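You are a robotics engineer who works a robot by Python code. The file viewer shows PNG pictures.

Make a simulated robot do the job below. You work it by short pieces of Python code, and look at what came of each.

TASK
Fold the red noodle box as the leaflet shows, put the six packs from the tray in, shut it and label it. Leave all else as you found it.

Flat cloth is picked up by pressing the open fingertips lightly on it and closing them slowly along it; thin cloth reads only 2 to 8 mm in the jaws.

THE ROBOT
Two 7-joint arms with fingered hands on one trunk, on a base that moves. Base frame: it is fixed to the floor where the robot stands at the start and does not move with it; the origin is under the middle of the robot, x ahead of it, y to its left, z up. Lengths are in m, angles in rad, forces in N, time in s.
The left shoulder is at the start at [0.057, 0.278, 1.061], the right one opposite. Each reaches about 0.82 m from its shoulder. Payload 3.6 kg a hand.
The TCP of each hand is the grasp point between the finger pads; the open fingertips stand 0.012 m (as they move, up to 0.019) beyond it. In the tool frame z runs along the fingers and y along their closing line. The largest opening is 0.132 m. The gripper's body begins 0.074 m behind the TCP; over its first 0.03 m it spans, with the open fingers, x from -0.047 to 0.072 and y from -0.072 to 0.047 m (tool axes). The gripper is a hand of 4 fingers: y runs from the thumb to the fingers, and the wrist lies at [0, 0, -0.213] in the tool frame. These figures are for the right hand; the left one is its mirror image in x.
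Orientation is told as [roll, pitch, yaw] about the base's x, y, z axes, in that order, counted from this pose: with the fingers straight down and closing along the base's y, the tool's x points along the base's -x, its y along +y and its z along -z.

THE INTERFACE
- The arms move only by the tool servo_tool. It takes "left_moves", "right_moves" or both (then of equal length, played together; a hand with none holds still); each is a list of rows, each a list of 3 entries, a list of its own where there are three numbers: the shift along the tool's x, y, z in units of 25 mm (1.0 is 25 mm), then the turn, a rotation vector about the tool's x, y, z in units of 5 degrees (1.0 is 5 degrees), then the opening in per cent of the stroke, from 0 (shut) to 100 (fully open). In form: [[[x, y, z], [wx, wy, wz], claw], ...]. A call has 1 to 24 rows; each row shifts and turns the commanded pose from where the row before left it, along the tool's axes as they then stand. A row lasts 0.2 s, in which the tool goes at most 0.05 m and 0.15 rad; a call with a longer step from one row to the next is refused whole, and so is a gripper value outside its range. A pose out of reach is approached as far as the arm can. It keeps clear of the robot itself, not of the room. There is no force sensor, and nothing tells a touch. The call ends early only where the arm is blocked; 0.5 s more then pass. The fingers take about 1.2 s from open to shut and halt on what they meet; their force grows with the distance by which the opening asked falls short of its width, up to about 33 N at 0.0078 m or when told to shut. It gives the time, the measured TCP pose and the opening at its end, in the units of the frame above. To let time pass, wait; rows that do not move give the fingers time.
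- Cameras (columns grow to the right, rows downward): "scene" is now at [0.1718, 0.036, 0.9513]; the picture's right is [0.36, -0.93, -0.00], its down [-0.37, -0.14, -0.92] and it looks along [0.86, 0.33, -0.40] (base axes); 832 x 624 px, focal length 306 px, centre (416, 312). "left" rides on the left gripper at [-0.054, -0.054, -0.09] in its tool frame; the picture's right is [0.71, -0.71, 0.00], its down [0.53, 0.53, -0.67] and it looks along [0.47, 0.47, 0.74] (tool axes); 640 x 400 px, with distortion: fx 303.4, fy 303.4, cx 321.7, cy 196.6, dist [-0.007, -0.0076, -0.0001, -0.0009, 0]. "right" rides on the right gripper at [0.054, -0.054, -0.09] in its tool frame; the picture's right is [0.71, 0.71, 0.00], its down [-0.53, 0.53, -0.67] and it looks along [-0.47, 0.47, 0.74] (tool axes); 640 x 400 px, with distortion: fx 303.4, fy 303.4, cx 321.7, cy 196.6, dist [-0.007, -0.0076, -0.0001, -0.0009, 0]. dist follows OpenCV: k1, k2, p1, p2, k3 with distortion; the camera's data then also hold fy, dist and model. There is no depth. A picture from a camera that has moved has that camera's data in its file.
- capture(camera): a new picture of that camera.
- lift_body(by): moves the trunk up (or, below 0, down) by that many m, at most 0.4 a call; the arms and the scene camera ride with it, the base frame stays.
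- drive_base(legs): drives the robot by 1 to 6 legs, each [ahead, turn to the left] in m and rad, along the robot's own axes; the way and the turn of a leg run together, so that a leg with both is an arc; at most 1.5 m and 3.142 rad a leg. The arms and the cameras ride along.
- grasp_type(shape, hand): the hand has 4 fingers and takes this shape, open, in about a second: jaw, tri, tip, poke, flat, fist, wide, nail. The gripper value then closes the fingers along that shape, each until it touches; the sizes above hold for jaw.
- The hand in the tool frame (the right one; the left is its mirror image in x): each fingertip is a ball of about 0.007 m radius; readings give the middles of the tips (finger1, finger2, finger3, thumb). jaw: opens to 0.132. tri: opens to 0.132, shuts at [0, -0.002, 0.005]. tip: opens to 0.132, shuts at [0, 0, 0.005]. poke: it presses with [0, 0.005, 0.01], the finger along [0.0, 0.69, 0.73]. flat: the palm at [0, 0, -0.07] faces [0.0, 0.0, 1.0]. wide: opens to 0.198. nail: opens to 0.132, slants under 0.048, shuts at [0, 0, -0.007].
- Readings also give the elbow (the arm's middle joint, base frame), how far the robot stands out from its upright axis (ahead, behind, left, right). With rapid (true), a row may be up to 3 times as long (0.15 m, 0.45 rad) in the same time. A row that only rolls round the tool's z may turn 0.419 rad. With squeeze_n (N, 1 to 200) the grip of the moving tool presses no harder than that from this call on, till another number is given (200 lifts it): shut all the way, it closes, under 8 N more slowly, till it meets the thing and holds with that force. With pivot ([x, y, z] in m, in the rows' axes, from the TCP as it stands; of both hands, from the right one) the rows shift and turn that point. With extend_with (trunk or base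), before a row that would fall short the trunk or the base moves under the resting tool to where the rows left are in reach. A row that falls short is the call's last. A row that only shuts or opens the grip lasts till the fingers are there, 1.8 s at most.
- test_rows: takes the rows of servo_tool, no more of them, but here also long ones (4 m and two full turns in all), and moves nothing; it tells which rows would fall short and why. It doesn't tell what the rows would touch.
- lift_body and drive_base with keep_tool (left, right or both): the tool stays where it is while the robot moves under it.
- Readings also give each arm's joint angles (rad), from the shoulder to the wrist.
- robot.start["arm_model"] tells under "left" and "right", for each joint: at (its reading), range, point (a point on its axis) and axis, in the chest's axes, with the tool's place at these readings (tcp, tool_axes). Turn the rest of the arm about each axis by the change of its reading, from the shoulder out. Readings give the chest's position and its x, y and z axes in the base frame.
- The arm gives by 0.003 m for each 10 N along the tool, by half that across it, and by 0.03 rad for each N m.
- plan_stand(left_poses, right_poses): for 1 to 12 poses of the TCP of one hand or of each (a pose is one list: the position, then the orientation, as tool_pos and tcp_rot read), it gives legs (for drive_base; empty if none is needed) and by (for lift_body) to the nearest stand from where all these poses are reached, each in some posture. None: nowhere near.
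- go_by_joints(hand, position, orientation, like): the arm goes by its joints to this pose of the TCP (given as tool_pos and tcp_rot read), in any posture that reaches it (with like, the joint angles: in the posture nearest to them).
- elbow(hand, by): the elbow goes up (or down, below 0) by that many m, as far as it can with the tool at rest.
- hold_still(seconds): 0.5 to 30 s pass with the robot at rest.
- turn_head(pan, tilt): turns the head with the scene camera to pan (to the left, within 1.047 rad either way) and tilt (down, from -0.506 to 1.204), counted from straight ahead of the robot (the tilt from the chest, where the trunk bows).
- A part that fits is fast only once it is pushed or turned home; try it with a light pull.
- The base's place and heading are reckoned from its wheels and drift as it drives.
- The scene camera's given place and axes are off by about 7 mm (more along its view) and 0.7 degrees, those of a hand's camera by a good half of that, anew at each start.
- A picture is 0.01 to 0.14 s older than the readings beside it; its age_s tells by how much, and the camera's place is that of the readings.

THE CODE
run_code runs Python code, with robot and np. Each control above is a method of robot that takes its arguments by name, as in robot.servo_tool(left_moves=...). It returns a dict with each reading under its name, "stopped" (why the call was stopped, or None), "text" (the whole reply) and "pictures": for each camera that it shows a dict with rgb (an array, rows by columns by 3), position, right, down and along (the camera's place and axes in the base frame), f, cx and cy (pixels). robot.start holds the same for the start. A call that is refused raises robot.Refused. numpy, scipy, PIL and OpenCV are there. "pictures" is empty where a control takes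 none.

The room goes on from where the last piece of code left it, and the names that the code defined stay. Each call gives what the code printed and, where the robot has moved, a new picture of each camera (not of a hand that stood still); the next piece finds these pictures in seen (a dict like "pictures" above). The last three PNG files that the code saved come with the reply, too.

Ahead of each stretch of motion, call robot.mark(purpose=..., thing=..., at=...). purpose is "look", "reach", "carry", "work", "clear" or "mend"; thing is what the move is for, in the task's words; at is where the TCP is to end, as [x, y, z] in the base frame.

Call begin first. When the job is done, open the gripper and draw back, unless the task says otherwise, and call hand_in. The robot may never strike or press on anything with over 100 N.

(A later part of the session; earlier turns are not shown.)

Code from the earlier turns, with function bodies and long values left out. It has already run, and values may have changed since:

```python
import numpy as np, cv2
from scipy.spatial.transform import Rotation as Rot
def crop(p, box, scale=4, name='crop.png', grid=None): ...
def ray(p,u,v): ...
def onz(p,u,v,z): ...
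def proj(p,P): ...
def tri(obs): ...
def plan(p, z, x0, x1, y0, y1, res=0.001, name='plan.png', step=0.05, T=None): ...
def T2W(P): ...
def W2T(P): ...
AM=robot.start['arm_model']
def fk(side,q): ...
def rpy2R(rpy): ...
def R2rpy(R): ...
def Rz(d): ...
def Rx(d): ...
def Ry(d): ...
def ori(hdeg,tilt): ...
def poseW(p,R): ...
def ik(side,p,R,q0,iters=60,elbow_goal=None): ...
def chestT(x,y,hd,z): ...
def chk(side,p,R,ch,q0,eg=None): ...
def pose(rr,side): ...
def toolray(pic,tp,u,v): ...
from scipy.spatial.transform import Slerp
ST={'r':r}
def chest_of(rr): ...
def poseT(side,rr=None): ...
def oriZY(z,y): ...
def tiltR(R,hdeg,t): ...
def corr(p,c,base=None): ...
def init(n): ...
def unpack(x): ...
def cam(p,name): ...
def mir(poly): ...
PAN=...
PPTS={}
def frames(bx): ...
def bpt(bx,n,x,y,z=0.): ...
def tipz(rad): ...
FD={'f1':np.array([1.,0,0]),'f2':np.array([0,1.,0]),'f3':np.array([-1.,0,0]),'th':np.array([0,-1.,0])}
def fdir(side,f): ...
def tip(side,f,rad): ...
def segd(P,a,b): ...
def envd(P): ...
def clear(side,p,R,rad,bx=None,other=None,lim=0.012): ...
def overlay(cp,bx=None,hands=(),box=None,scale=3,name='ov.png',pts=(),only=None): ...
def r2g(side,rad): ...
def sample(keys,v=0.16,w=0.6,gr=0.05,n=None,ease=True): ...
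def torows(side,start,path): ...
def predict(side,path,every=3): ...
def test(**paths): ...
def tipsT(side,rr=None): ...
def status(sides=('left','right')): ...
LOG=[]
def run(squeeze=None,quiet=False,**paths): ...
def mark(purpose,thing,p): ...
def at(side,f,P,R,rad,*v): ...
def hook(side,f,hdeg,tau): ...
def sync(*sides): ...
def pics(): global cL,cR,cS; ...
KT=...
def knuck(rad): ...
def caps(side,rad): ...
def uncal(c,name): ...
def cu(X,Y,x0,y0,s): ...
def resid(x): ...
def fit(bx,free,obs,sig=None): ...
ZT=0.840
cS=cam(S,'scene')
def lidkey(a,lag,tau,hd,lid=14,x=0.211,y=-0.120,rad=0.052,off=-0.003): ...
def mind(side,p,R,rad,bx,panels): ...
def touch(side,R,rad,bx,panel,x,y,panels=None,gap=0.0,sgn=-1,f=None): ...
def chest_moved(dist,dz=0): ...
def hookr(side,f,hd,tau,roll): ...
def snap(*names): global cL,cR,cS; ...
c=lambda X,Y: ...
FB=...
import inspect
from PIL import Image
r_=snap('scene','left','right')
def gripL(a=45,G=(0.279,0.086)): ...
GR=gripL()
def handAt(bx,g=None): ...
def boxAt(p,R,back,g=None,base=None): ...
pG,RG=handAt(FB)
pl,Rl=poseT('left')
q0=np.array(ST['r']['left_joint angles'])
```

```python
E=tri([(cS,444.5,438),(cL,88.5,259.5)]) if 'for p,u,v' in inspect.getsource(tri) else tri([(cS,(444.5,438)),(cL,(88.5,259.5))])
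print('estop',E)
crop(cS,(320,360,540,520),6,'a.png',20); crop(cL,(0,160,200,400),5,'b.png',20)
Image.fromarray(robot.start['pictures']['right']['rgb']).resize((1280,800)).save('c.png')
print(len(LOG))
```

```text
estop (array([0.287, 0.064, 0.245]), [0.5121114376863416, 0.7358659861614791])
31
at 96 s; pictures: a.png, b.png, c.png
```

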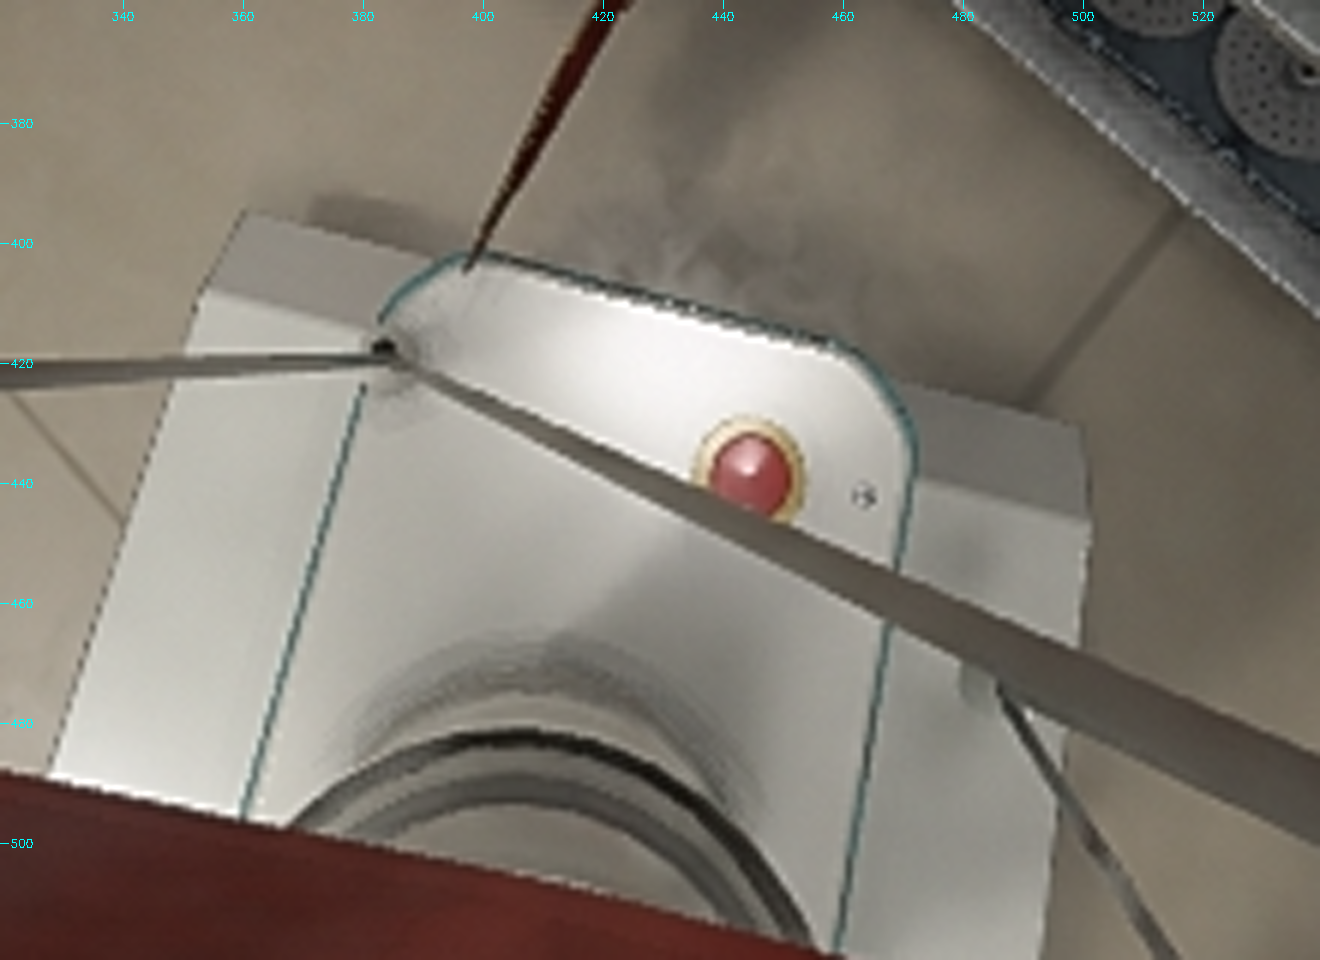

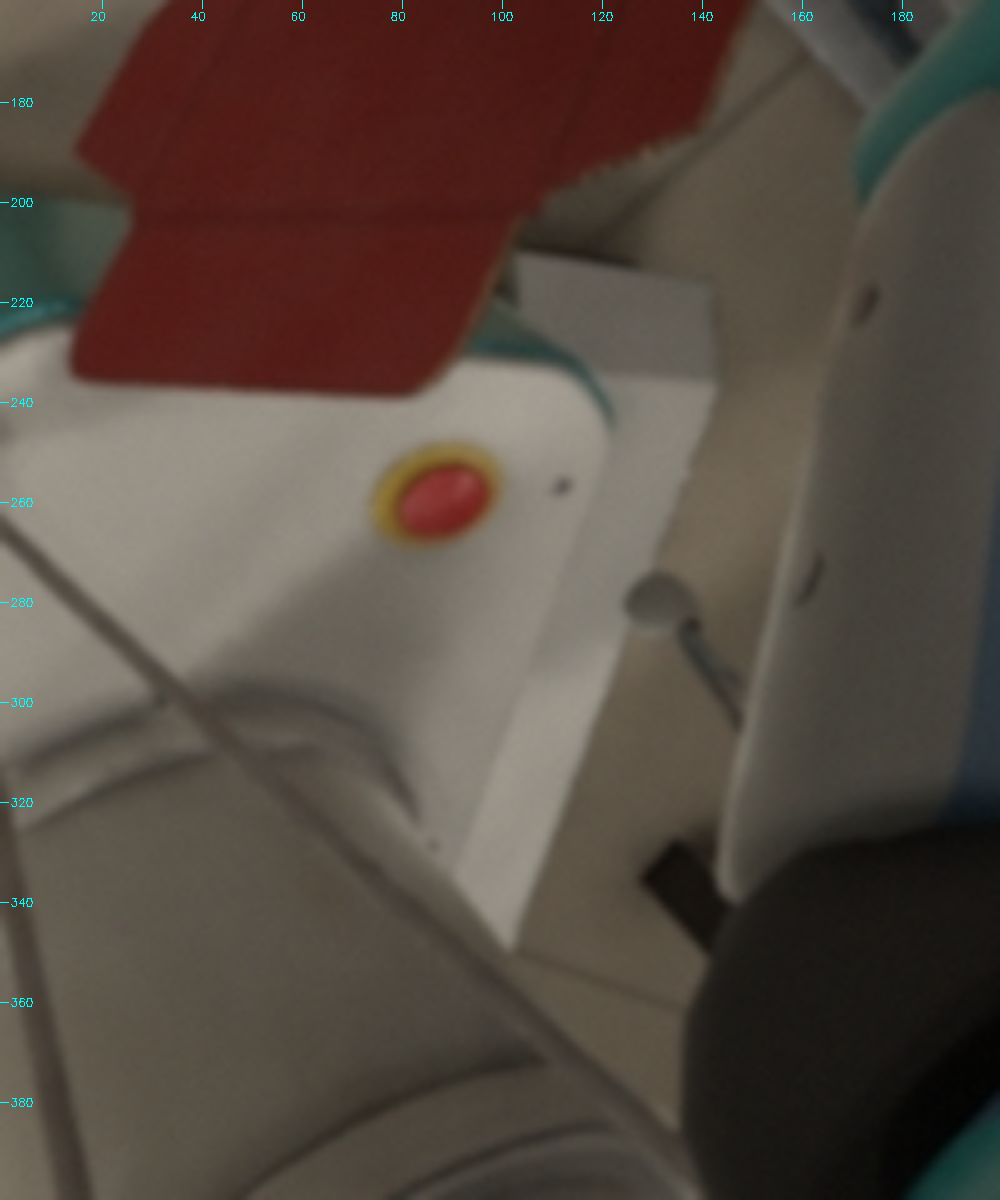

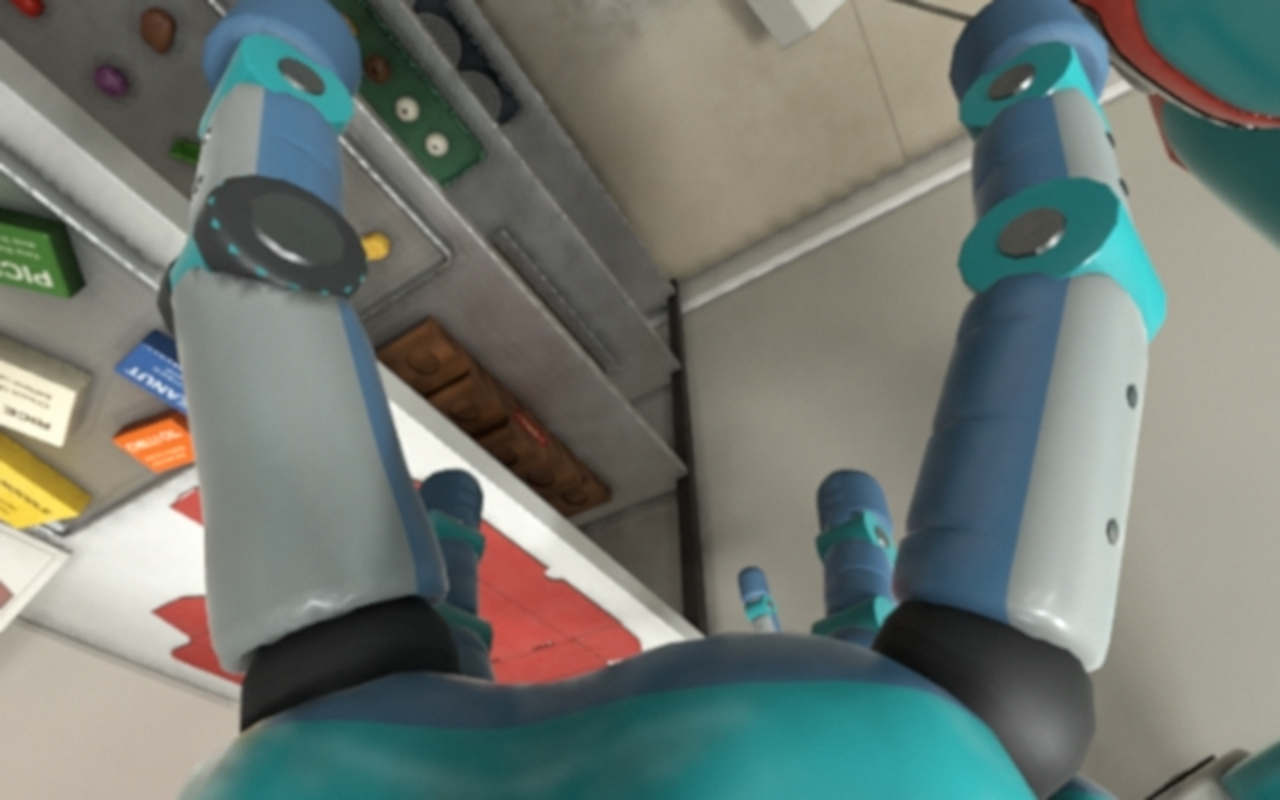

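```python
c0=np.array([0.111,0.022,0]); H0=0.5185
def rob(P): return Rot.from_euler('z',-H0).apply(np.array(P)-c0)
for nm,(u,v),(u2,v2) in [('fender FR top',(501,446),(143,236)),('fender FR low',(499.5,430.5),(141.5,217)),('screw',(463.3,441.8),(112,256.7))]:
    X,e=tri([(cS,u,v),(cL,u2,v2)]); print(nm,X,rob(X),e)
print('rear right',rob(onz(cL,102,350,0.14)),'leg',onz(cL,128,336,0),onz(cL,135,328,0),onz(cL,142,351,0))
print('deck',rob(onz(cS,397,402,0.228)),rob(onz(cS,458,417,0.228)),rob(onz(cS,383,412,0.228)))
print('dark thing',[onz(cS,u,v,0) for u,v in [(630,500),(641,478)]])
crop(cL,(0,200,320,400),4,'b.png',20)
Image.fromarray(robot.start['pictures']['left']['rgb']).resize((1280,800)).save('c.png')
Image.fromarray(robot.start['pictures']['scene']['rgb']).resize((1248,936)).save('a.png')
```

```text
fender FR top [ 0.393 -0.07   0.124] [ 0.199 -0.22   0.124] [0.5138055932962529, 0.5923627111434288]
fender FR low [ 0.431 -0.048  0.087] [ 0.243 -0.219  0.087] [0.6790593468683253, 0.8088219087965273]
screw [0.315 0.023 0.235] [ 0.178 -0.1    0.235] [0.24541736279379947, 0.3171792107062673]
rear right [-0.13  -0.215  0.14 ] leg [ 0.124 -0.399  0.   ] [ 0.155 -0.399  0.   ] [ 0.099 -0.5    0.   ]
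deck [0.232 0.088 0.228] [ 0.234 -0.077  0.228] [0.198 0.117 0.228]
dark thing [array([ 0.568, -0.465,  0.   ]), array([ 0.646, -0.461,  0.   ])]
at 96 s; pictures: b.png, c.png, a.png
```

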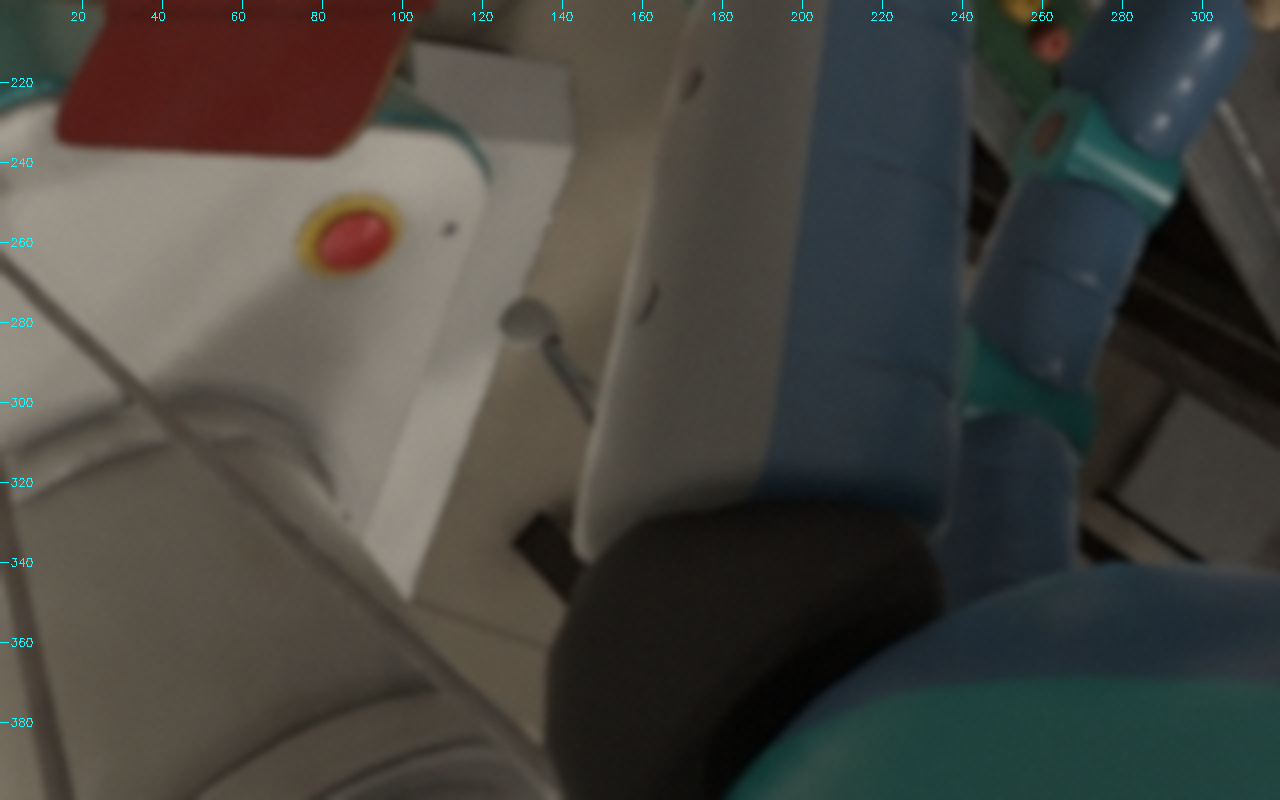

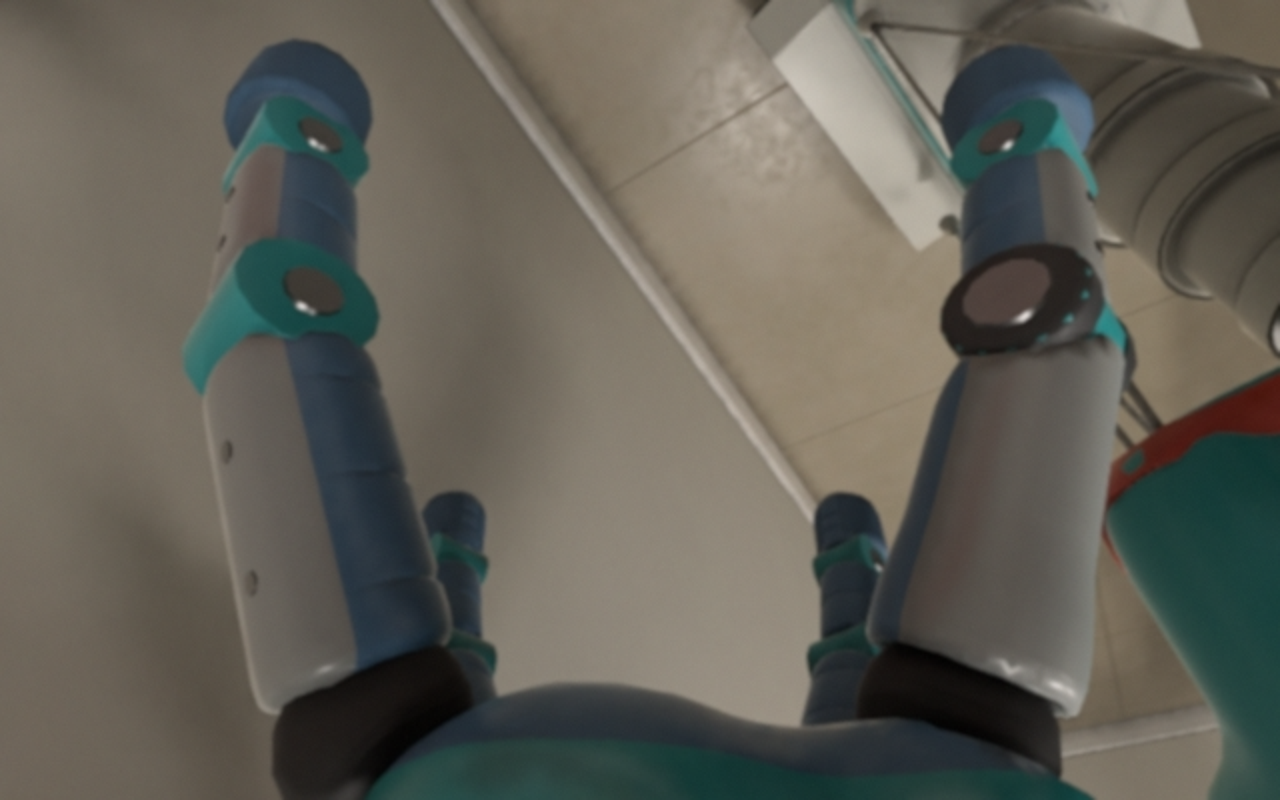

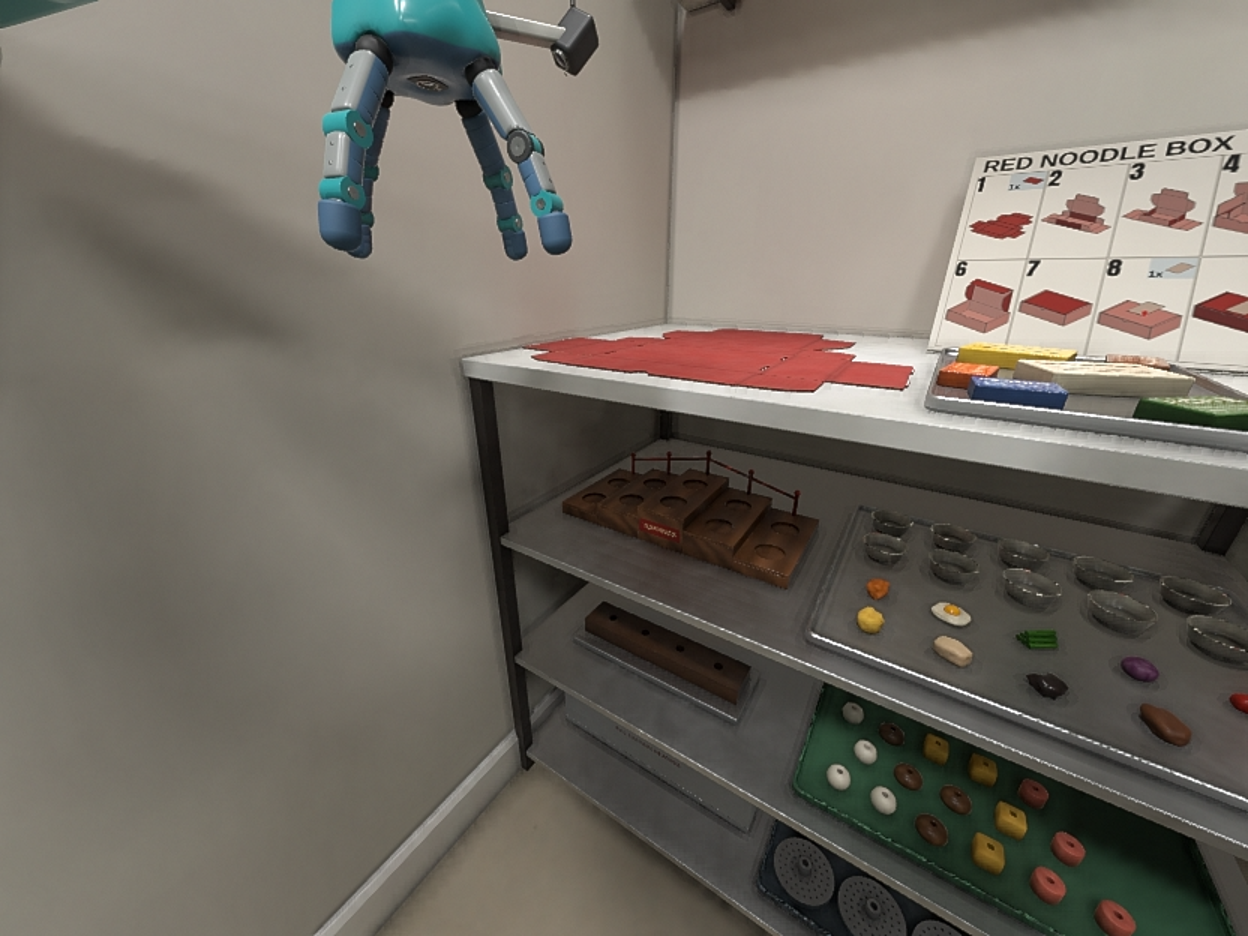

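```python
print('antenna',tri([(cS,482,472),(cL,131,280)]))
def parea(P):
    P=np.array(P); x,y=P.T; c=x*np.roll(y,-1)-np.roll(x,-1)*y; A=c.sum()/2
    return abs(A),np.array([((x+np.roll(x,-1))*c).sum(),((y+np.roll(y,-1))*c).sum(),0])/(6*A)
MASS={n:parea(PAN[n][3]) for n in PAN}; WD=0.65/sum(m[0] for m in MASS.values())
LOW=['base','front','efL','efR','oL','sL','iL','oR','sR','iR']
def hang(p,R,setv=74):
    b=setv
    for i in range(12):
        bx=boxAt(p,R,b); F=frames(bx); h=bpt(bx,'base',0.0765,0); ax=F['base'][0][:,1]
        tq=sum(np.cross(F[n][0]@MASS[n][1]+F[n][1]-h,[0,0,-WD*MASS[n][0]])@ax for n in LOW)
        b=0.5*b+0.5*(setv+np.degrees(tq/0.08))
    return bx
def allpts(bx):
    F=frames(bx); return np.vstack([PPTS[n][::3]@F[n][0].T+F[n][1] for n in F])
def bclear(bx,stand,zc=1.228,extra=None):
    P=allpts(bx); o={k:v.min() for k,v in envd(P).items()}; o['wall']-=0.01
    def boxd(P,lo,hi): q=np.maximum(np.array(lo)-P,P-np.array(hi)); return (np.linalg.norm(np.maximum(q,0),axis=1)+np.minimum(q.max(1),0)).min()
    for z in (0.036,0.306,0.555): o['sh%.1f'%z]=boxd(P,[0.572,-0.35,z-0.012],[1.13,0.61,z])
    o['floor']=P[:,2].min(); o['topshelf']=boxd(P,[0.9,-0.4,1.3],[1.2,0.62,1.42])
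    Q=Rot.from_euler('z',-stand[2]).apply(P-[stand[0],stand[1],0])
    o['deck']=boxd(Q,[-0.2,-0.12,0],[0.245,0.12,0.235]); o['fend']=boxd(Q,[-0.2,-0.22,0],[0.245,0.22,0.125])
    r=np.hypot(Q[:,0],Q[:,1]); o['col']=r.min()-0.12; o['head']=boxd(Q,[0,-0.1,zc-0.2],[0.19,0.1,zc+0.05])
    for nm,(a,b,rr) in (extra or {}).items(): o[nm]=segd(P,np.array(a),np.array(b)).min()-rr
    return ' '.join('%s:%.0f'%(k,v*1000) for k,v in sorted(o.items(),key=lambda kv:kv[1])[:4])
PB=dict(x=0.70,y=0.32,yaw=45)
def landing(pitch,lam,up=0.0,PB=PB):
    "front edge at its final place, base pitched front-down, lid at lam from the flat"
    b=dict(PB,pitch=-pitch,back=lam-pitch); e0=bpt(PB,'front',-0.1445,0); e1=bpt(b,'front',-0.1445,0); d=e0-e1
    b.update(x=b['x']+d[0],y=b['y']+d[1],dz=d[2]+up); return b
stW=(0.111+0.115*np.cos(H0),0.022+0.115*np.sin(H0),H0); print(stW)
for lam in (110,125,140,155):
    p,R=handAt(landing(60,lam)); hb=hang(p,R); b=landing(-hb['pitch'],lam); p,R=handAt(b)
    print(lam,'pitch %.0f'%hb['pitch'],p,'wrist',p-0.213*R[:,2],bclear(landing(-hb['pitch'],lam,0.03),stW))
for lam in (168,150,130,115,100):
    b=dict(PB,back=lam); p,R=handAt(b); print(lam,p,'wrist',p-0.213*R[:,2],clear('left',p,R,0.0113,{k:v for k,v in b.items()}))
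```

```text
antenna (array([ 0.295, -0.052,  0.245]), [0.4463266662567718, 0.5418301826316569])
(np.float64(0.21088480518048053), np.float64(0.0789914528158166), 0.5185)
110 pitch -52 [0.58  0.327 1.209] wrist [0.437 0.397 1.351] table:31 tray:37 packs:43 leaflet:92
125 pitch -63 [0.522 0.268 1.207] wrist [0.354 0.314 1.33 ] table:31 tray:37 packs:42 leaflet:108
140 pitch -74 [0.467 0.214 1.185] wrist [0.279 0.239 1.282] table:31 tray:37 packs:40 head:47
155 pitch -84 [0.419 0.166 1.148] wrist [0.216 0.176 1.211] head:-28 table:31 tray:36 packs:39
168 [0.548 0.295 0.884] wrist [0.338 0.297 0.915] f1t/lid:-2 f3t/lid:-2 tht/lid:-2 f2t/lid:-2 f3t/tuck:2 tht/tuck:2 f2p/efL:4
150 [0.565 0.311 0.944] wrist [0.366 0.326 1.019] f1t/lid:-2 f3t/lid:-2 f2t/lid:-2 tht/lid:-2 f3t/tuck:2 tht/tuck:2 f1t/dL:5
130 [0.597 0.344 0.999] wrist [0.422 0.382 1.114] f2t/lid:-2 f3t/lid:-2 f1t/lid:-2 tht/lid:-2 f3t/tuck:2 tht/tuck:2 f2t/dL:5
115 [0.629 0.376 1.028] wrist [0.478 0.437 1.164] f2t/lid:-2 f3t/lid:-2 tht/lid:-2 f1t/lid:-2 f3t/tuck:2 tht/tuck:2 f2t/dL:5
100 [0.665 0.412 1.044] wrist [0.54  0.5   1.192] f2t/lid:-2 f3t/lid:-2 f1t/lid:-2 tht/lid:-2 f3t/tuck:2 tht/tuck:2 f2t/dL:5
at 96 s; pictures: none, as the robot has not moved
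```

```python
def plane(c,a,b):
    o,d1=ray(c,*a); _,d2=ray(c,*b); n=np.cross(d1,d2); return o,n/np.linalg.norm(n)
def hit(c,uv,pl):
    o,d=ray(c,*uv); return o+d*((pl[0]-o)@pl[1])/(d@pl[1])
pA=plane(cL,(1,263),(135,390)); pB=plane(cL,(1,317),(17,399))
for nm,pl_ in (('A',pA),('B',pB)):
    print(nm,[rob(hit(cS,uv,pl_)) for uv in [(384,418),(500,468),(650,530),(830,600)]])
    print(nm,[rob(hit(cS,uv,pl_)) for uv in [(384,418),(250,426),(80,432)]])
print('scene cam',rob(cS['position']))
p0=robot.start['pictures']['left']; print([onz(p0,438,13,z) for z in (0.235,0.3,0.5,0.7)])
crop(p0,(380,0,640,220),5,'a.png',20)
crop(robot.start['pictures']['right'],(400,0,640,120),5,'b.png',20)
```

```text
A [array([0.184, 0.11 , 0.232]), array([ 0.131, -0.035,  0.88 ]), array([ 0.124, -0.054,  0.97 ]), array([ 0.123, -0.061,  1.004])]
A [array([0.184, 0.11 , 0.232]), array([ 0.138, -0.081,  1.258]), array([ 0.142, -0.061,  1.146])]
B [array([0.182, 0.107, 0.258]), array([0.11 , 0.276, 2.107]), array([0.137, 0.207, 1.36 ]), array([0.14 , 0.195, 1.235])]
B [array([0.182, 0.107, 0.258]), array([0.114, 0.141, 0.82 ]), array([0.101, 0.148, 0.936])]
scene cam [0.128 0.014 1.071]
[array([0.17 , 0.106, 0.235]), array([0.194, 0.113, 0.3  ]), array([0.268, 0.134, 0.5  ]), array([0.342, 0.155, 0.7  ])]
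at 96 s; pictures: a.png, b.png
```

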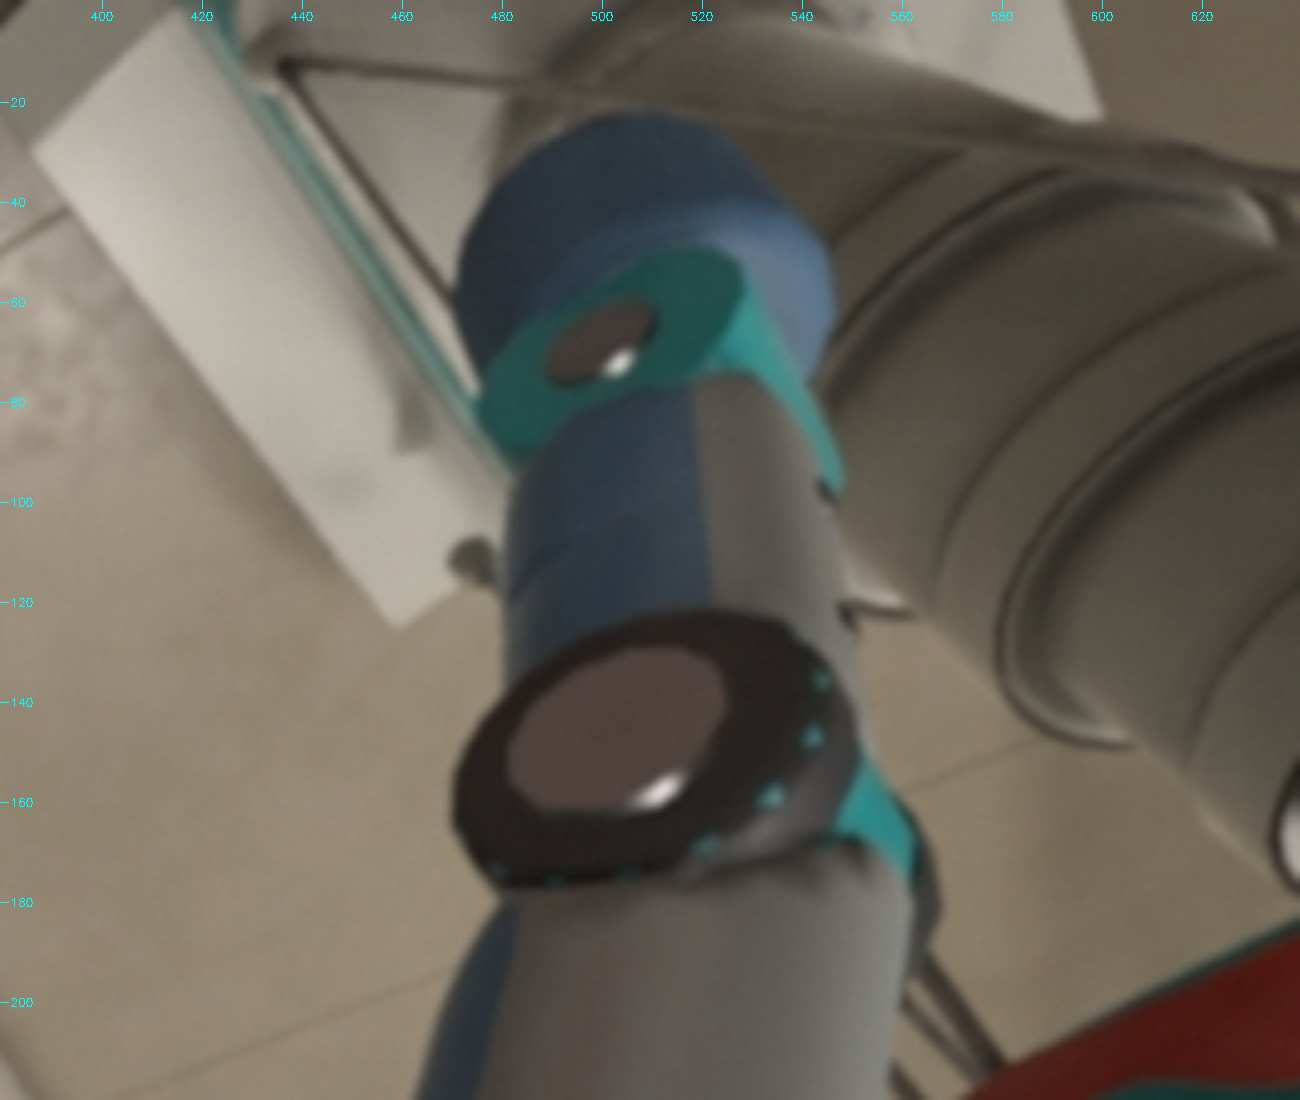

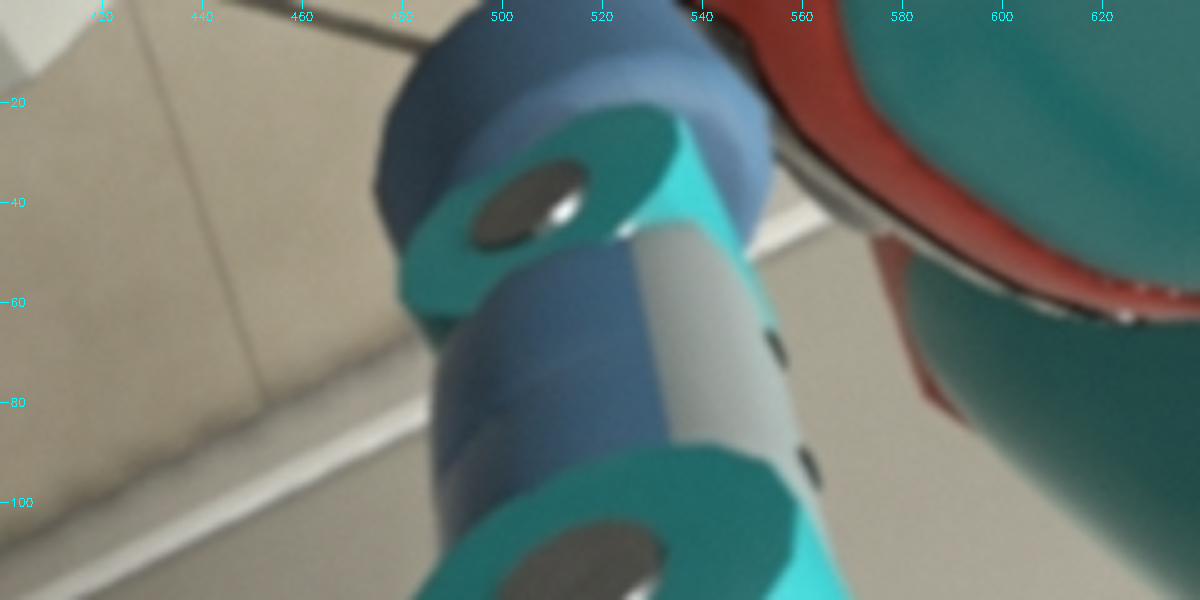

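```python
def chestT(x,y,hd,z):
    bow=max(0.0,0.01+0.38*(1.228-z)); Rb=Rot.from_euler('z',hd).as_matrix()
    return np.array([x,y,0])+Rb@np.array([0.001+0.1*max(0,1.228-z),0,z]), Rb@Rot.from_euler('y',bow).as_matrix()
def stand(d): return (0.111+d*np.cos(H0),0.022+d*np.sin(H0),H0)
hv=np.array([np.cos(H0),np.sin(H0),0])
def simL(path,st,zc,q,every=3,bl=True,side='left'):
    ch=chestT(*st,zc); rng=np.array(AM[side]['range'])
    for i,(p,R,g) in enumerate(path):
        q,e,el,d=chk(side,p,R,ch,q); m=np.minimum(q-rng[:,0],rng[:,1]-q)
        if i%every==0 or i==len(path)-1 or e>0.002:
            print(i,p,q.round(2),'m%d %.2f'%(m.argmin()+1,m.min()),'e%.3f d%.2f'%(e,d),el.round(2),bclear(hang(p,R),st,zc,{'arm':(el,p-0.213*R[:,2],0.06)}) if bl is True else (bl(i,p,R,g) if bl else ''))
    return q
qG=np.array([0.88,0.10,-1.93,1.14,-2.79,0.93,-0.64]); ZL=1.028
qG=simL([(pG,RG,0.01)],stand(0),ZL,qG)
p1=pG+[-0.005,0,0.025]; q=simL([(p1,RG,0.01)],stand(0),ZL,qG)
BK=0.14; p2=p1-BK*hv; q=simL([(p2,RG,0.01)],stand(-BK),ZL,q)
p3=p2+[0,0,0.2]; q=simL([(p3,RG,0.01)],stand(-BK),1.228,q)
for FW,lam in ((0.07,125),):
    pH,RH=handAt(landing(63,lam,0.04)); pH2=pH-(BK+FW)*hv; print(pH2,np.degrees(Rot.from_matrix(RG.T@RH).as_rotvec()))
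    sl=Slerp([0,1],Rot.from_matrix([RG,RH]))
    path=sample([(p3,RG,0.01),(np.array([0.30,0.17,0.85]),sl(0.25).as_matrix(),0.01),(np.array([0.32,0.17,1.1]),sl(0.7).as_matrix(),0.01),(pH2,RH,0.01)])
    q=simL(path,stand(-BK),1.228,q,2)
    ks=[(pH,RH,0.01)]+[(*handAt(landing(pt,lm)),0.01) for pt,lm in [(63,lam),(45,135),(22,148),(0,160),(0,168),(0,150),(0,130),(0,110)]]
    q=simL(sample(ks),stand(FW),1.228,q,2,bl=None)
```

```text
0 [0.391 0.228 0.401] [ 0.88  0.1  -1.94  1.15 -2.81  0.94 -0.63] m5 0.06 e0.000 d0.54 [0.21 0.37 0.8 ] floor:-10 sh0.3:-6 deck:5 fend:45
0 [0.386 0.228 0.426] [ 0.92  0.16 -1.93  1.31 -2.8   1.03 -0.61] m5 0.06 e0.000 d0.51 [0.22 0.39 0.81] sh0.3:-6 floor:15 deck:23 sh0.6:36
0 [0.264 0.159 0.426] [ 0.92  0.16 -1.93  1.31 -2.8   1.03 -0.61] m5 0.06 e0.000 d0.51 [0.09 0.32 0.81] floor:15 deck:23 sh0.6:60 fend:65
0 [0.264 0.159 0.626] [ 0.87  0.13 -1.94  1.24 -2.75  0.97 -0.64] m5 0.11 e0.000 d0.52 [0.08 0.31 1.02] sh0.6:72 arm:107 col:114 table:118
[0.339 0.164 1.247] [  38.36   -24.246 -109.157]
0 [0.267 0.16  0.642] [ 0.9   0.17 -1.92  1.31 -2.74  0.99 -0.62] m5 0.12 e0.000 d0.51 [0.09 0.32 1.02] sh0.6:80 table:104 arm:107 col:112
2 [0.278 0.164 0.699] [ 0.98  0.29 -1.83  1.54 -2.69  1.06 -0.55] m5 0.17 e0.000 d0.47 [0.09 0.36 1.05] table:59 arm:107 sh0.6:108 col:109
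4 [0.288 0.168 0.76 ] [ 1.04  0.4  -1.72  1.74 -2.61  1.12 -0.48] m5 0.25 e0.000 d0.43 [0.09 0.39 1.08] table:48 arm:107 col:110 sh0.6:137
6 [0.297 0.17  0.821] [ 1.1   0.5  -1.62  1.89 -2.52  1.17 -0.41] m5 0.34 e0.000 d0.40 [0.09 0.41 1.11] table:64 arm:107 col:116 wall:138
8 [0.303 0.17  0.883] [ 1.13  0.58 -1.48  2.02 -2.43  1.2  -0.3 ] m5 0.43 e0.000 d0.37 [0.08 0.43 1.13] table:87 arm:107 col:127 wall:133
10 [0.308 0.17  0.945] [ 1.14  0.66 -1.33  2.14 -2.34  1.23 -0.15] m4 0.38 e0.000 d0.34 [0.07 0.45 1.15] table:106 arm:107 wall:130 sh0.6:136
12 [0.312 0.17  1.008] [ 1.16  0.72 -1.18  2.22 -2.25  1.26  0.03] m4 0.29 e0.000 d0.32 [0.06 0.46 1.16] table:100 arm:107 head:118 wall:133
14 [0.317 0.17  1.069] [ 1.18  0.74 -1.03  2.27 -2.17  1.3   0.22] m4 0.24 e0.000 d0.31 [0.06 0.47 1.18] table:52 tray:83 packs:107 arm:107
16 [0.323 0.17  1.127] [ 1.22  0.75 -0.89  2.29 -2.12  1.35  0.43] m4 0.22 e0.000 d0.30 [0.06 0.47 1.19] table:5 tray:19 packs:42 arm:107
18 [0.33  0.168 1.183] [ 1.27  0.73 -0.78  2.29 -2.09  1.41  0.65] m4 0.23 e0.000 d0.30 [0.07 0.46 1.21] table:1 tray:17 packs:33 arm:107
20 [0.337 0.165 1.234] [ 1.34  0.69 -0.69  2.26 -2.09  1.47  0.87] m4 0.25 e0.000 d0.31 [0.09 0.45 1.23] table:40 tray:49 packs:51 arm:107
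21 [0.339 0.164 1.247] [ 1.36  0.68 -0.67  2.25 -2.09  1.49  0.92] m4 0.26 e0.000 d0.31 [0.09 0.45 1.23] tray:51 table:53 packs:62 arm:107
0 [0.522 0.269 1.231] [ 1.33  0.68 -0.7   2.27 -2.13  1.48  0.93] m4 0.24 e0.000 d0.31 [0.27 0.56 1.22] 
2 [0.53  0.277 1.175] [ 1.2   0.69 -0.82  2.33 -2.37  1.4   0.89] m4 0.19 e0.000 d0.29 [0.25 0.56 1.18] 
4 [0.547 0.294 1.116] [ 1.05  0.7  -0.97  2.31 -2.68  1.27  0.82] m5 0.18 e0.000 d0.30 [0.23 0.57 1.14] 
5 [0.552 0.298 1.085] [ 0.97  0.69 -1.03  2.29 -2.83  1.21  0.79] m5 0.03 e0.002 d0.30 [0.22 0.56 1.12] 
6 [0.555 0.302 1.054] [ 0.74  0.58 -0.92  2.25 -2.83  1.18  0.56] m5 0.03 e0.054 d0.31 [0.19 0.53 1.05] 
7 [0.556 0.302 1.023] [ 0.33  0.24 -0.63  2.2  -2.83  1.11 -0.04] m5 0.03 e0.084 d0.33 [0.13 0.42 0.95] 
8 [0.556 0.302 0.99 ] [-0.08 -0.37 -0.31  2.1  -2.83  1.   -0.99] m5 0.03 e0.046 d0.35 [0.11 0.21 0.94] 
9 [0.555 0.302 0.958] [-0.16 -0.37 -0.3   2.02 -2.83  0.84 -1.15] m5 0.03 e0.013 d0.37 [0.1  0.2  0.94] 
10 [0.554 0.301 0.927] [-0.18 -0.32 -0.32  1.93 -2.8   0.68 -1.22] m5 0.06 e0.000 d0.39 [0.08 0.21 0.94] 
12 [0.548 0.295 0.885] [-0.18 -0.16 -0.41  1.77 -2.65  0.34 -1.33] m5 0.22 e0.000 d0.43 [0.05 0.25 0.92] 
14 [0.561 0.308 0.933] [-0.13 -0.37 -0.26  1.94 -2.83  0.82 -1.15] m5 0.03 e0.003 d0.39 [0.1  0.2  0.94] 
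15 [0.569 0.316 0.955] [-0.01 -0.37 -0.22  1.99 -2.83  1.01 -0.96] m5 0.03 e0.031 d0.38 [0.13 0.22 0.94] 
16 [0.58  0.326 0.975] [ 0.2  -0.09 -0.33  1.99 -2.83  1.12 -0.49] m5 0.03 e0.024 d0.38 [0.14 0.32 0.93] 
18 [0.605 0.351 1.007] [ 0.44 -0.1  -0.16  1.89 -2.77  1.41 -0.36] m5 0.10 e0.000 d0.40 [0.21 0.35 0.96] 
20 [0.633 0.379 1.03 ] [ 0.67 -0.08  0.01  1.67 -2.64  1.57 -0.27] m5 0.22 e0.000 d0.45 [0.26 0.37 1.  ] 
21 [0.641 0.388 1.035] [ 0.74 -0.07  0.05  1.59 -2.61  1.6  -0.26] m5 0.25 e0.000 d0.46 [0.27 0.38 1.01]
at 96 s; pictures: none, as the robot has not moved
```

```python
def gripL(a=45,G=(0.279,0.086),roll=0):
    d=-np.array([np.cos(np.radians(a)),np.sin(np.radians(a)),0]); n=np.array([0,0,1.]); w=np.cross(d,n)
    R=np.stack([(n-w)/2**.5,(n+w)/2**.5,d],1)@Rz(roll); return np.array([*G,0])-0.005*d,R
def wrap(a): return (a+np.pi)%(2*np.pi)-np.pi
for roll in (90,180,270):
    GR=gripL(roll=roll); pG,RG=handAt(FB); print('ROLL',roll,'cam dir',RG@np.array([-1,-1,0])/2**.5)
    best=None
    for q7 in (-2,0,2):
        q,e,el,d=chk('left',pG,RG,chestT(*stand(0),ZL),[0.6,0.1,-1.2,1.2,-0.3,-0.9,q7])
        if e<0.001 and q[5]<0: best=q
    q=simL([(pG,RG,0.01)],stand(0),ZL,best)
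    p3=pG+[-0.005,0,0.225]-BK*hv; FW=0.07; lam=125
    pH,RH=handAt(landing(63,lam,0.04)); pH2=pH-(BK+FW)*hv
    sl=Slerp([0,1],Rot.from_matrix([RG,RH]))
    path=sample([(p3,RG,0.01),(np.array([0.28,0.17,0.85]),sl(0.2).as_matrix(),0.01),(np.array([0.29,0.17,1.15]),sl(0.6).as_matrix(),0.01),(pH2,RH,0.01)])
    q=simL(path,stand(-BK),1.228,q,5)
    ks=[(pH,RH,0.01)]+[(*handAt(landing(pt,lm)),0.01) for pt,lm in [(63,lam),(45,135),(22,148),(0,160),(0,168),(0,150),(0,130),(0,110)]]
    q=simL(sample(ks),stand(FW),1.228,q,4,bl=None)
```

```text
8  0.54 -1.24  1.05] m4 0.64 e0.000 d0.40 [0.08 0.41 1.08] table:63 col:102 arm:107 wall:146
10 [0.283 0.17  0.96 ] [ 1.13  0.65 -1.28  2.22  0.83 -1.39  1.3 ] m4 0.29 e0.000 d0.32 [0.07 0.45 1.15] arm:107 col:111 head:114 table:124
15 [0.288 0.17  1.12 ] [ 1.27  0.74 -0.89  2.33  1.18 -1.49  1.64] m4 0.19 e0.000 d0.29 [0.07 0.47 1.21] head:68 table:103 arm:107 tray:132
20 [0.309 0.168 1.211] [ 1.32  0.73 -0.68  2.3   1.19 -1.5   2.11] m4 0.22 e0.000 d0.30 [0.08 0.46 1.23] table:45 tray:60 packs:76 arm:107
24 [0.339 0.164 1.247] [ 1.34  0.65 -0.64  2.25  1.04 -1.53  2.47] m4 0.26 e0.000 d0.31 [0.09 0.45 1.22] tray:51 table:53 packs:62 arm:107
0 [0.522 0.269 1.231] [ 1.3   0.65 -0.67  2.27  1.   -1.51  2.48] m4 0.24 e0.000 d0.31 [0.27 0.55 1.21] 
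4 [0.547 0.294 1.116] [ 1.02  0.68 -0.94  2.31  0.46 -1.29  2.36] m4 0.20 e0.000 d0.30 [0.23 0.56 1.13] 
8 [0.556 0.302 0.99 ] [ 0.72  0.63 -1.17  2.14 -0.18 -1.01  2.33] m4 0.38 e0.000 d0.34 [0.17 0.54 1.04] 
12 [0.548 0.295 0.885] [ 0.45  0.49 -1.23  1.8  -0.87 -0.75  2.51] m7 0.49 e0.000 d0.42 [0.12 0.48 0.98] 
16 [0.58  0.326 0.975] [ 0.81  0.68 -1.13  2.02  0.13 -0.88  2.36] m4 0.49 e0.000 d0.37 [0.19 0.55 1.07] 
20 [0.633 0.379 1.03 ] [ 1.17  0.79 -1.15  1.69  1.16 -0.71  2.09] m4 0.82 e0.000 d0.44 [0.23 0.58 1.18] 
21 [0.641 0.388 1.035] [ 1.2   0.78 -1.15  1.61  1.31 -0.71  1.99] m4 0.90 e0.000 d0.46 [0.23 0.58 1.19] 
ROLL 180 cam dir [-0.246  0.966  0.078]
0 [0.391 0.228 0.401] [ 1.2  -0.16 -2.54  1.14  0.64 -0.72 -0.09] m3 0.03 e0.000 d0.54 [0.28 0.31 0.86] floor:-10 sh0.3:-6 deck:5 fend:45
0 [0.265 0.16  0.642] [ 1.27 -0.12 -2.49  1.3   0.64 -0.74 -0.04] m3 0.07 e0.000 d0.51 [0.16 0.25 1.1 ] sh0.6:81 table:104 arm:107 col:112
5 [0.277 0.169 0.795] [ 1.62  0.2  -2.25  1.86  0.62 -0.81  0.2 ] m3 0.31 e0.000 d0.41 [0.18 0.32 1.23] table:63 col:102 arm:107 wall:146
10 [0.283 0.17  0.96 ] [ 1.9   0.58 -2.04  2.22  0.82 -0.75  0.36] m4 0.30 e0.000 d0.32 [0.13 0.38 1.35] arm:107 col:111 head:114 table:124
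15 [0.288 0.17  1.12 ] [ 2.19  0.91 -1.89  2.34  1.26 -0.63  0.42] m4 0.18 e0.000 d0.29 [0.03 0.41 1.45] head:68 table:103 arm:107 tray:132
20 [0.309 0.168 1.211] [ 2.23  1.06 -1.75  2.32  1.31 -0.62  0.86] m4 0.20 e0.000 d0.29 [-0.01  0.43  1.46] table:45 tray:60 packs:76 arm:107
24 [0.339 0.164 1.247] [ 2.18  1.03 -1.65  2.27  1.14 -0.71  1.35] m4 0.24 e0.000 d0.31 [0.   0.43 1.45] tray:51 table:53 packs:62 arm:107
0 [0.522 0.269 1.231] [ 2.14  1.01 -1.65  2.29  1.06 -0.72  1.41] m4 0.22 e0.000 d0.30 [0.19 0.54 1.44] 
4 [0.547 0.294 1.116] [ 1.78  0.86 -1.74  2.32  0.33 -0.96  1.59] m4 0.19 e0.000 d0.29 [0.25 0.56 1.34] 
8 [0.556 0.302 0.99 ] [ 1.43  0.65 -1.91  2.14 -0.26 -1.18  1.6 ] m4 0.38 e0.000 d0.34 [0.28 0.55 1.22] 
12 [0.548 0.295 0.885] [ 1.16  0.44 -2.06  1.79 -0.65 -1.33  1.61] m3 0.51 e0.000 d0.42 [0.28 0.51 1.11] 
16 [0.58  0.326 0.975] [ 1.47  0.72 -1.89  2.02 -0.12 -0.87  1.7 ] m4 0.49 e0.000 d0.37 [0.27 0.56 1.24] 
20 [0.633 0.379 1.03 ] [ 1.84  0.75 -2.1   1.69  0.52 -0.09  1.74] m3 0.47 e0.000 d0.44 [0.27 0.53 1.34] 
21 [0.641 0.388 1.035] [ 1.9   0.71 -2.19  1.61  0.58  0.04  1.77] m3 0.37 e0.000 d0.46 [0.28 0.52 1.36] 
ROLL 270 cam dir [0.897 0.196 0.396]
0 [0.391 0.228 0.401] [ 0.11 -0.11 -0.68  1.14 -0.4  -0.92  2.97] m7 0.03 e0.000 d0.54 [0.06 0.25 0.72] floor:-10 sh0.3:-6 deck:5 fend:45
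0 [0.265 0.16  0.642] [ 0.03 -0.09 -0.69  1.3  -0.32 -1.05  2.9 ] m7 0.10 e0.000 d0.51 [-0.08  0.18  0.92] sh0.6:81 table:104 arm:107 col:112
5 [0.277 0.169 0.795] [-0.01 -0.15 -0.57  1.85 -0.2  -1.51  2.85] m7 0.15 e0.000 d0.41 [-0.09  0.16  0.92] table:63 col:102 arm:107 wall:146
10 [0.283 0.17  0.96 ] [ 0.16 -0.37 -0.39  2.18 -0.2  -1.98  2.97] m7 0.03 e0.010 d0.33 [-0.01  0.13  0.95] arm:84 col:111 head:114 table:124
11 [0.284 0.17  0.995] [ 0.25 -0.37 -0.34  2.23 -0.22 -1.98  2.97] m7 0.03 e0.058 d0.32 [0.   0.14 0.95] arm:77 head:99 col:118 table:131
12 [0.285 0.17  1.03 ] [ 0.36 -0.37 -0.27  2.27 -0.26 -1.98  2.97] m7 0.03 e0.113 d0.31 [0.03 0.15 0.97] arm:71 head:84 col:126 wall:130
13 [0.286 0.17  1.062] [ 0.5  -0.37 -0.19  2.31 -0.33 -1.98  2.97] m7 0.03 e0.178 d0.31 [0.06 0.17 0.98] arm:64 head:71 wall:130 table:130
14 [0.287 0.17  1.093] [ 0.68 -0.37 -0.11  2.38 -0.47 -1.98  2.97] m7 0.03 e0.260 d0.30 [0.1  0.18 1.01] arm:58 head:61 table:119 wall:131
15 [0.288 0.17  1.12 ] [ 1.1  -0.37 -0.13  2.43 -1.57 -1.98  2.5 ] m2 0.03 e0.512 d0.29 [0.16 0.18 1.1 ] arm:34 head:68 table:103 tray:132
16 [0.289 0.17  1.143] [ 1.27 -0.37 -0.1   2.41 -1.81 -1.98  2.53] m2 0.03 e0.553 d0.29 [0.18 0.18 1.14] arm:23 head:79 table:85 tray:111
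17 [0.292 0.17  1.162] [ 1.39 -0.37 -0.07  2.42 -1.93 -1.98  2.6 ] m2 0.03 e0.569 d0.29 [0.19 0.18 1.17] arm:18 table:68 tray:90 head:94
18 [0.296 0.17  1.179] [ 1.47 -0.37 -0.03  2.45 -1.95 -1.98  2.72] m2 0.03 e0.574 d0.29 [0.19 0.17 1.19] arm:18 table:63 tray:77 packs:94
19 [0.302 0.169 1.196] [ 1.52 -0.37  0.01  2.48 -1.92 -1.98  2.86] m4 0.03 e0.570 d0.29 [0.19 0.17 1.2 ] arm:23 table:56 tray:71 packs:85
20 [0.309 0.168 1.211] [ 1.59 -0.37  0.11  2.48 -1.87 -1.98  2.97] m4 0.03 e0.562 d0.30 [0.2  0.17 1.22] arm:27 table:45 tray:60 packs:76
21 [0.317 0.167 1.224] [ 1.65 -0.37  0.21  2.48 -1.88 -1.98  2.97] m4 0.03 e0.552 d0.30 [0.2  0.16 1.24] arm:34 table:40 tray:46 packs:62
22 [0.326 0.166 1.235] [ 1.72 -0.37  0.34  2.47 -1.84 -1.98  2.97] m7 0.03 e0.534 d0.30 [0.2  0.16 1.25] arm:42 packs:49 tray:52 table:55
23 [0.335 0.165 1.243] [ 1.76 -0.37  0.46  2.45 -1.78 -1.98  2.97] m7 0.03 e0.518 d0.31 [0.2  0.16 1.26] table:50 arm:50 tray:55 packs:61
24 [0.339 0.164 1.247] [ 1.78 -0.37  0.51  2.44 -1.75 -1.98  2.97] m7 0.03 e0.510 d0.31 [0.2  0.16 1.27] tray:51 table:53 arm:55 packs:62
0 [0.522 0.269 1.231] [ 1.71 -0.37  0.42  2.42 -1.76 -1.98  2.97] m7 0.03 e0.524 d0.30 [0.38 0.27 1.25] 
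1 [0.522 0.269 1.203] [ 1.59 -0.37  0.29  2.39 -1.73 -1.98  2.97] m7 0.03 e0.540 d0.29 [0.38 0.28 1.22] 
2 [0.53  0.277 1.175] [ 1.36 -0.37  0.23  2.4  -1.4  -1.98  2.97] m7 0.03 e0.510 d0.29 [0.37 0.29 1.16] 
3 [0.541 0.288 1.146] [ 1.09 -0.37  0.25  2.4  -0.97 -1.98  2.97] m7 0.03 e0.449 d0.29 [0.34 0.3  1.1 ] 
4 [0.547 0.294 1.116] [ 0.83 -0.37  0.25  2.37 -0.62 -1.98  2.97] m7 0.03 e0.391 d0.30 [0.3  0.3  1.04] 
5 [0.552 0.298 1.085] [ 0.57 -0.37  0.19  2.34 -0.37 -1.88  2.97] m7 0.03 e0.359 d0.31 [0.26 0.29 0.99] 
6 [0.555 0.302 1.054] [ 0.3  -0.37  0.09  2.29 -0.14 -1.65  2.97] m7 0.03 e0.325 d0.32 [0.2  0.26 0.96] 
7 [0.556 0.302 1.023] [ 0.05 -0.37 -0.01  2.22  0.06 -1.41  2.97] m7 0.03 e0.277 d0.33 [0.14 0.23 0.94] 
8 [0.556 0.302 0.99 ] [-0.11 -0.37 -0.08  2.14  0.21 -1.2   2.97] m7 0.03 e0.227 d0.35 [0.1  0.21 0.94] 
9 [0.555 0.302 0.958] [-0.2  -0.37 -0.12  2.04  0.34 -1.    2.97] m7 0.03 e0.174 d0.37 [0.08 0.2  0.94] 
10 [0.554 0.301 0.927] [-0.24 -0.37 -0.15  1.94  0.46 -0.82  2.97] m7 0.03 e0.119 d0.39 [0.07 0.19 0.94] 
11 [0.552 0.299 0.899] [-0.26 -0.37 -0.21  1.82  0.62 -0.6   2.97] m7 0.03 e0.040 d0.41 [0.07 0.19 0.94] 
12 [0.548 0.295 0.885] [-0.25 -0.35 -0.27  1.76  0.75 -0.47  2.93] m2 0.05 e0.000 d0.43 [0.07 0.19 0.94] 
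13 [0.553 0.3   0.904] [-0.25 -0.37 -0.17  1.86  0.55 -0.7   2.97] m7 0.03 e0.080 d0.41 [0.07 0.19 0.94] 
14 [0.561 0.308 0.933] [-0.16 -0.37 -0.06  1.97  0.36 -0.98  2.97] m7 0.03 e0.172 d0.39 [0.09 0.2  0.94] 
15 [0.569 0.316 0.955] [ 0.03 -0.37  0.1   2.05  0.18 -1.26  2.97] m7 0.03 e0.249 d0.38 [0.13 0.23 0.94] 
16 [0.58  0.326 0.975] [ 0.34 -0.37  0.31  2.11 -0.05 -1.54  2.97] m7 0.03 e0.321 d0.37 [0.2  0.27 0.96] 
17 [0.592 0.338 0.992] [ 0.67 -0.37  0.56  2.17 -0.31 -1.75  2.97] m7 0.03 e0.378 d0.38 [0.27 0.3  1.  ] 
18 [0.605 0.351 1.007] [ 0.98 -0.37  0.82  2.25 -0.52 -1.86  2.97] m7 0.03 e0.419 d0.39 [0.32 0.31 1.06] 
19 [0.619 0.365 1.02 ] [ 2.2  -0.37  2.54  1.9  -0.61 -1.36  2.83] m3 0.03 e0.187 d0.42 [0.36 0.24 1.33] 
20 [0.633 0.379 1.03 ] [ 2.15 -0.37  2.54  1.71 -0.77 -1.33  2.97] m3 0.03 e0.111 d0.45 [0.37 0.24 1.32] 
21 [0.641 0.388 1.035] [ 2.13 -0.37  2.54  1.61 -0.87 -1.31  2.97] m3 0.03 e0.082 d0.46 [0.37 0.25 1.31]
at 96 s; pictures: none, as the robot has not moved
```

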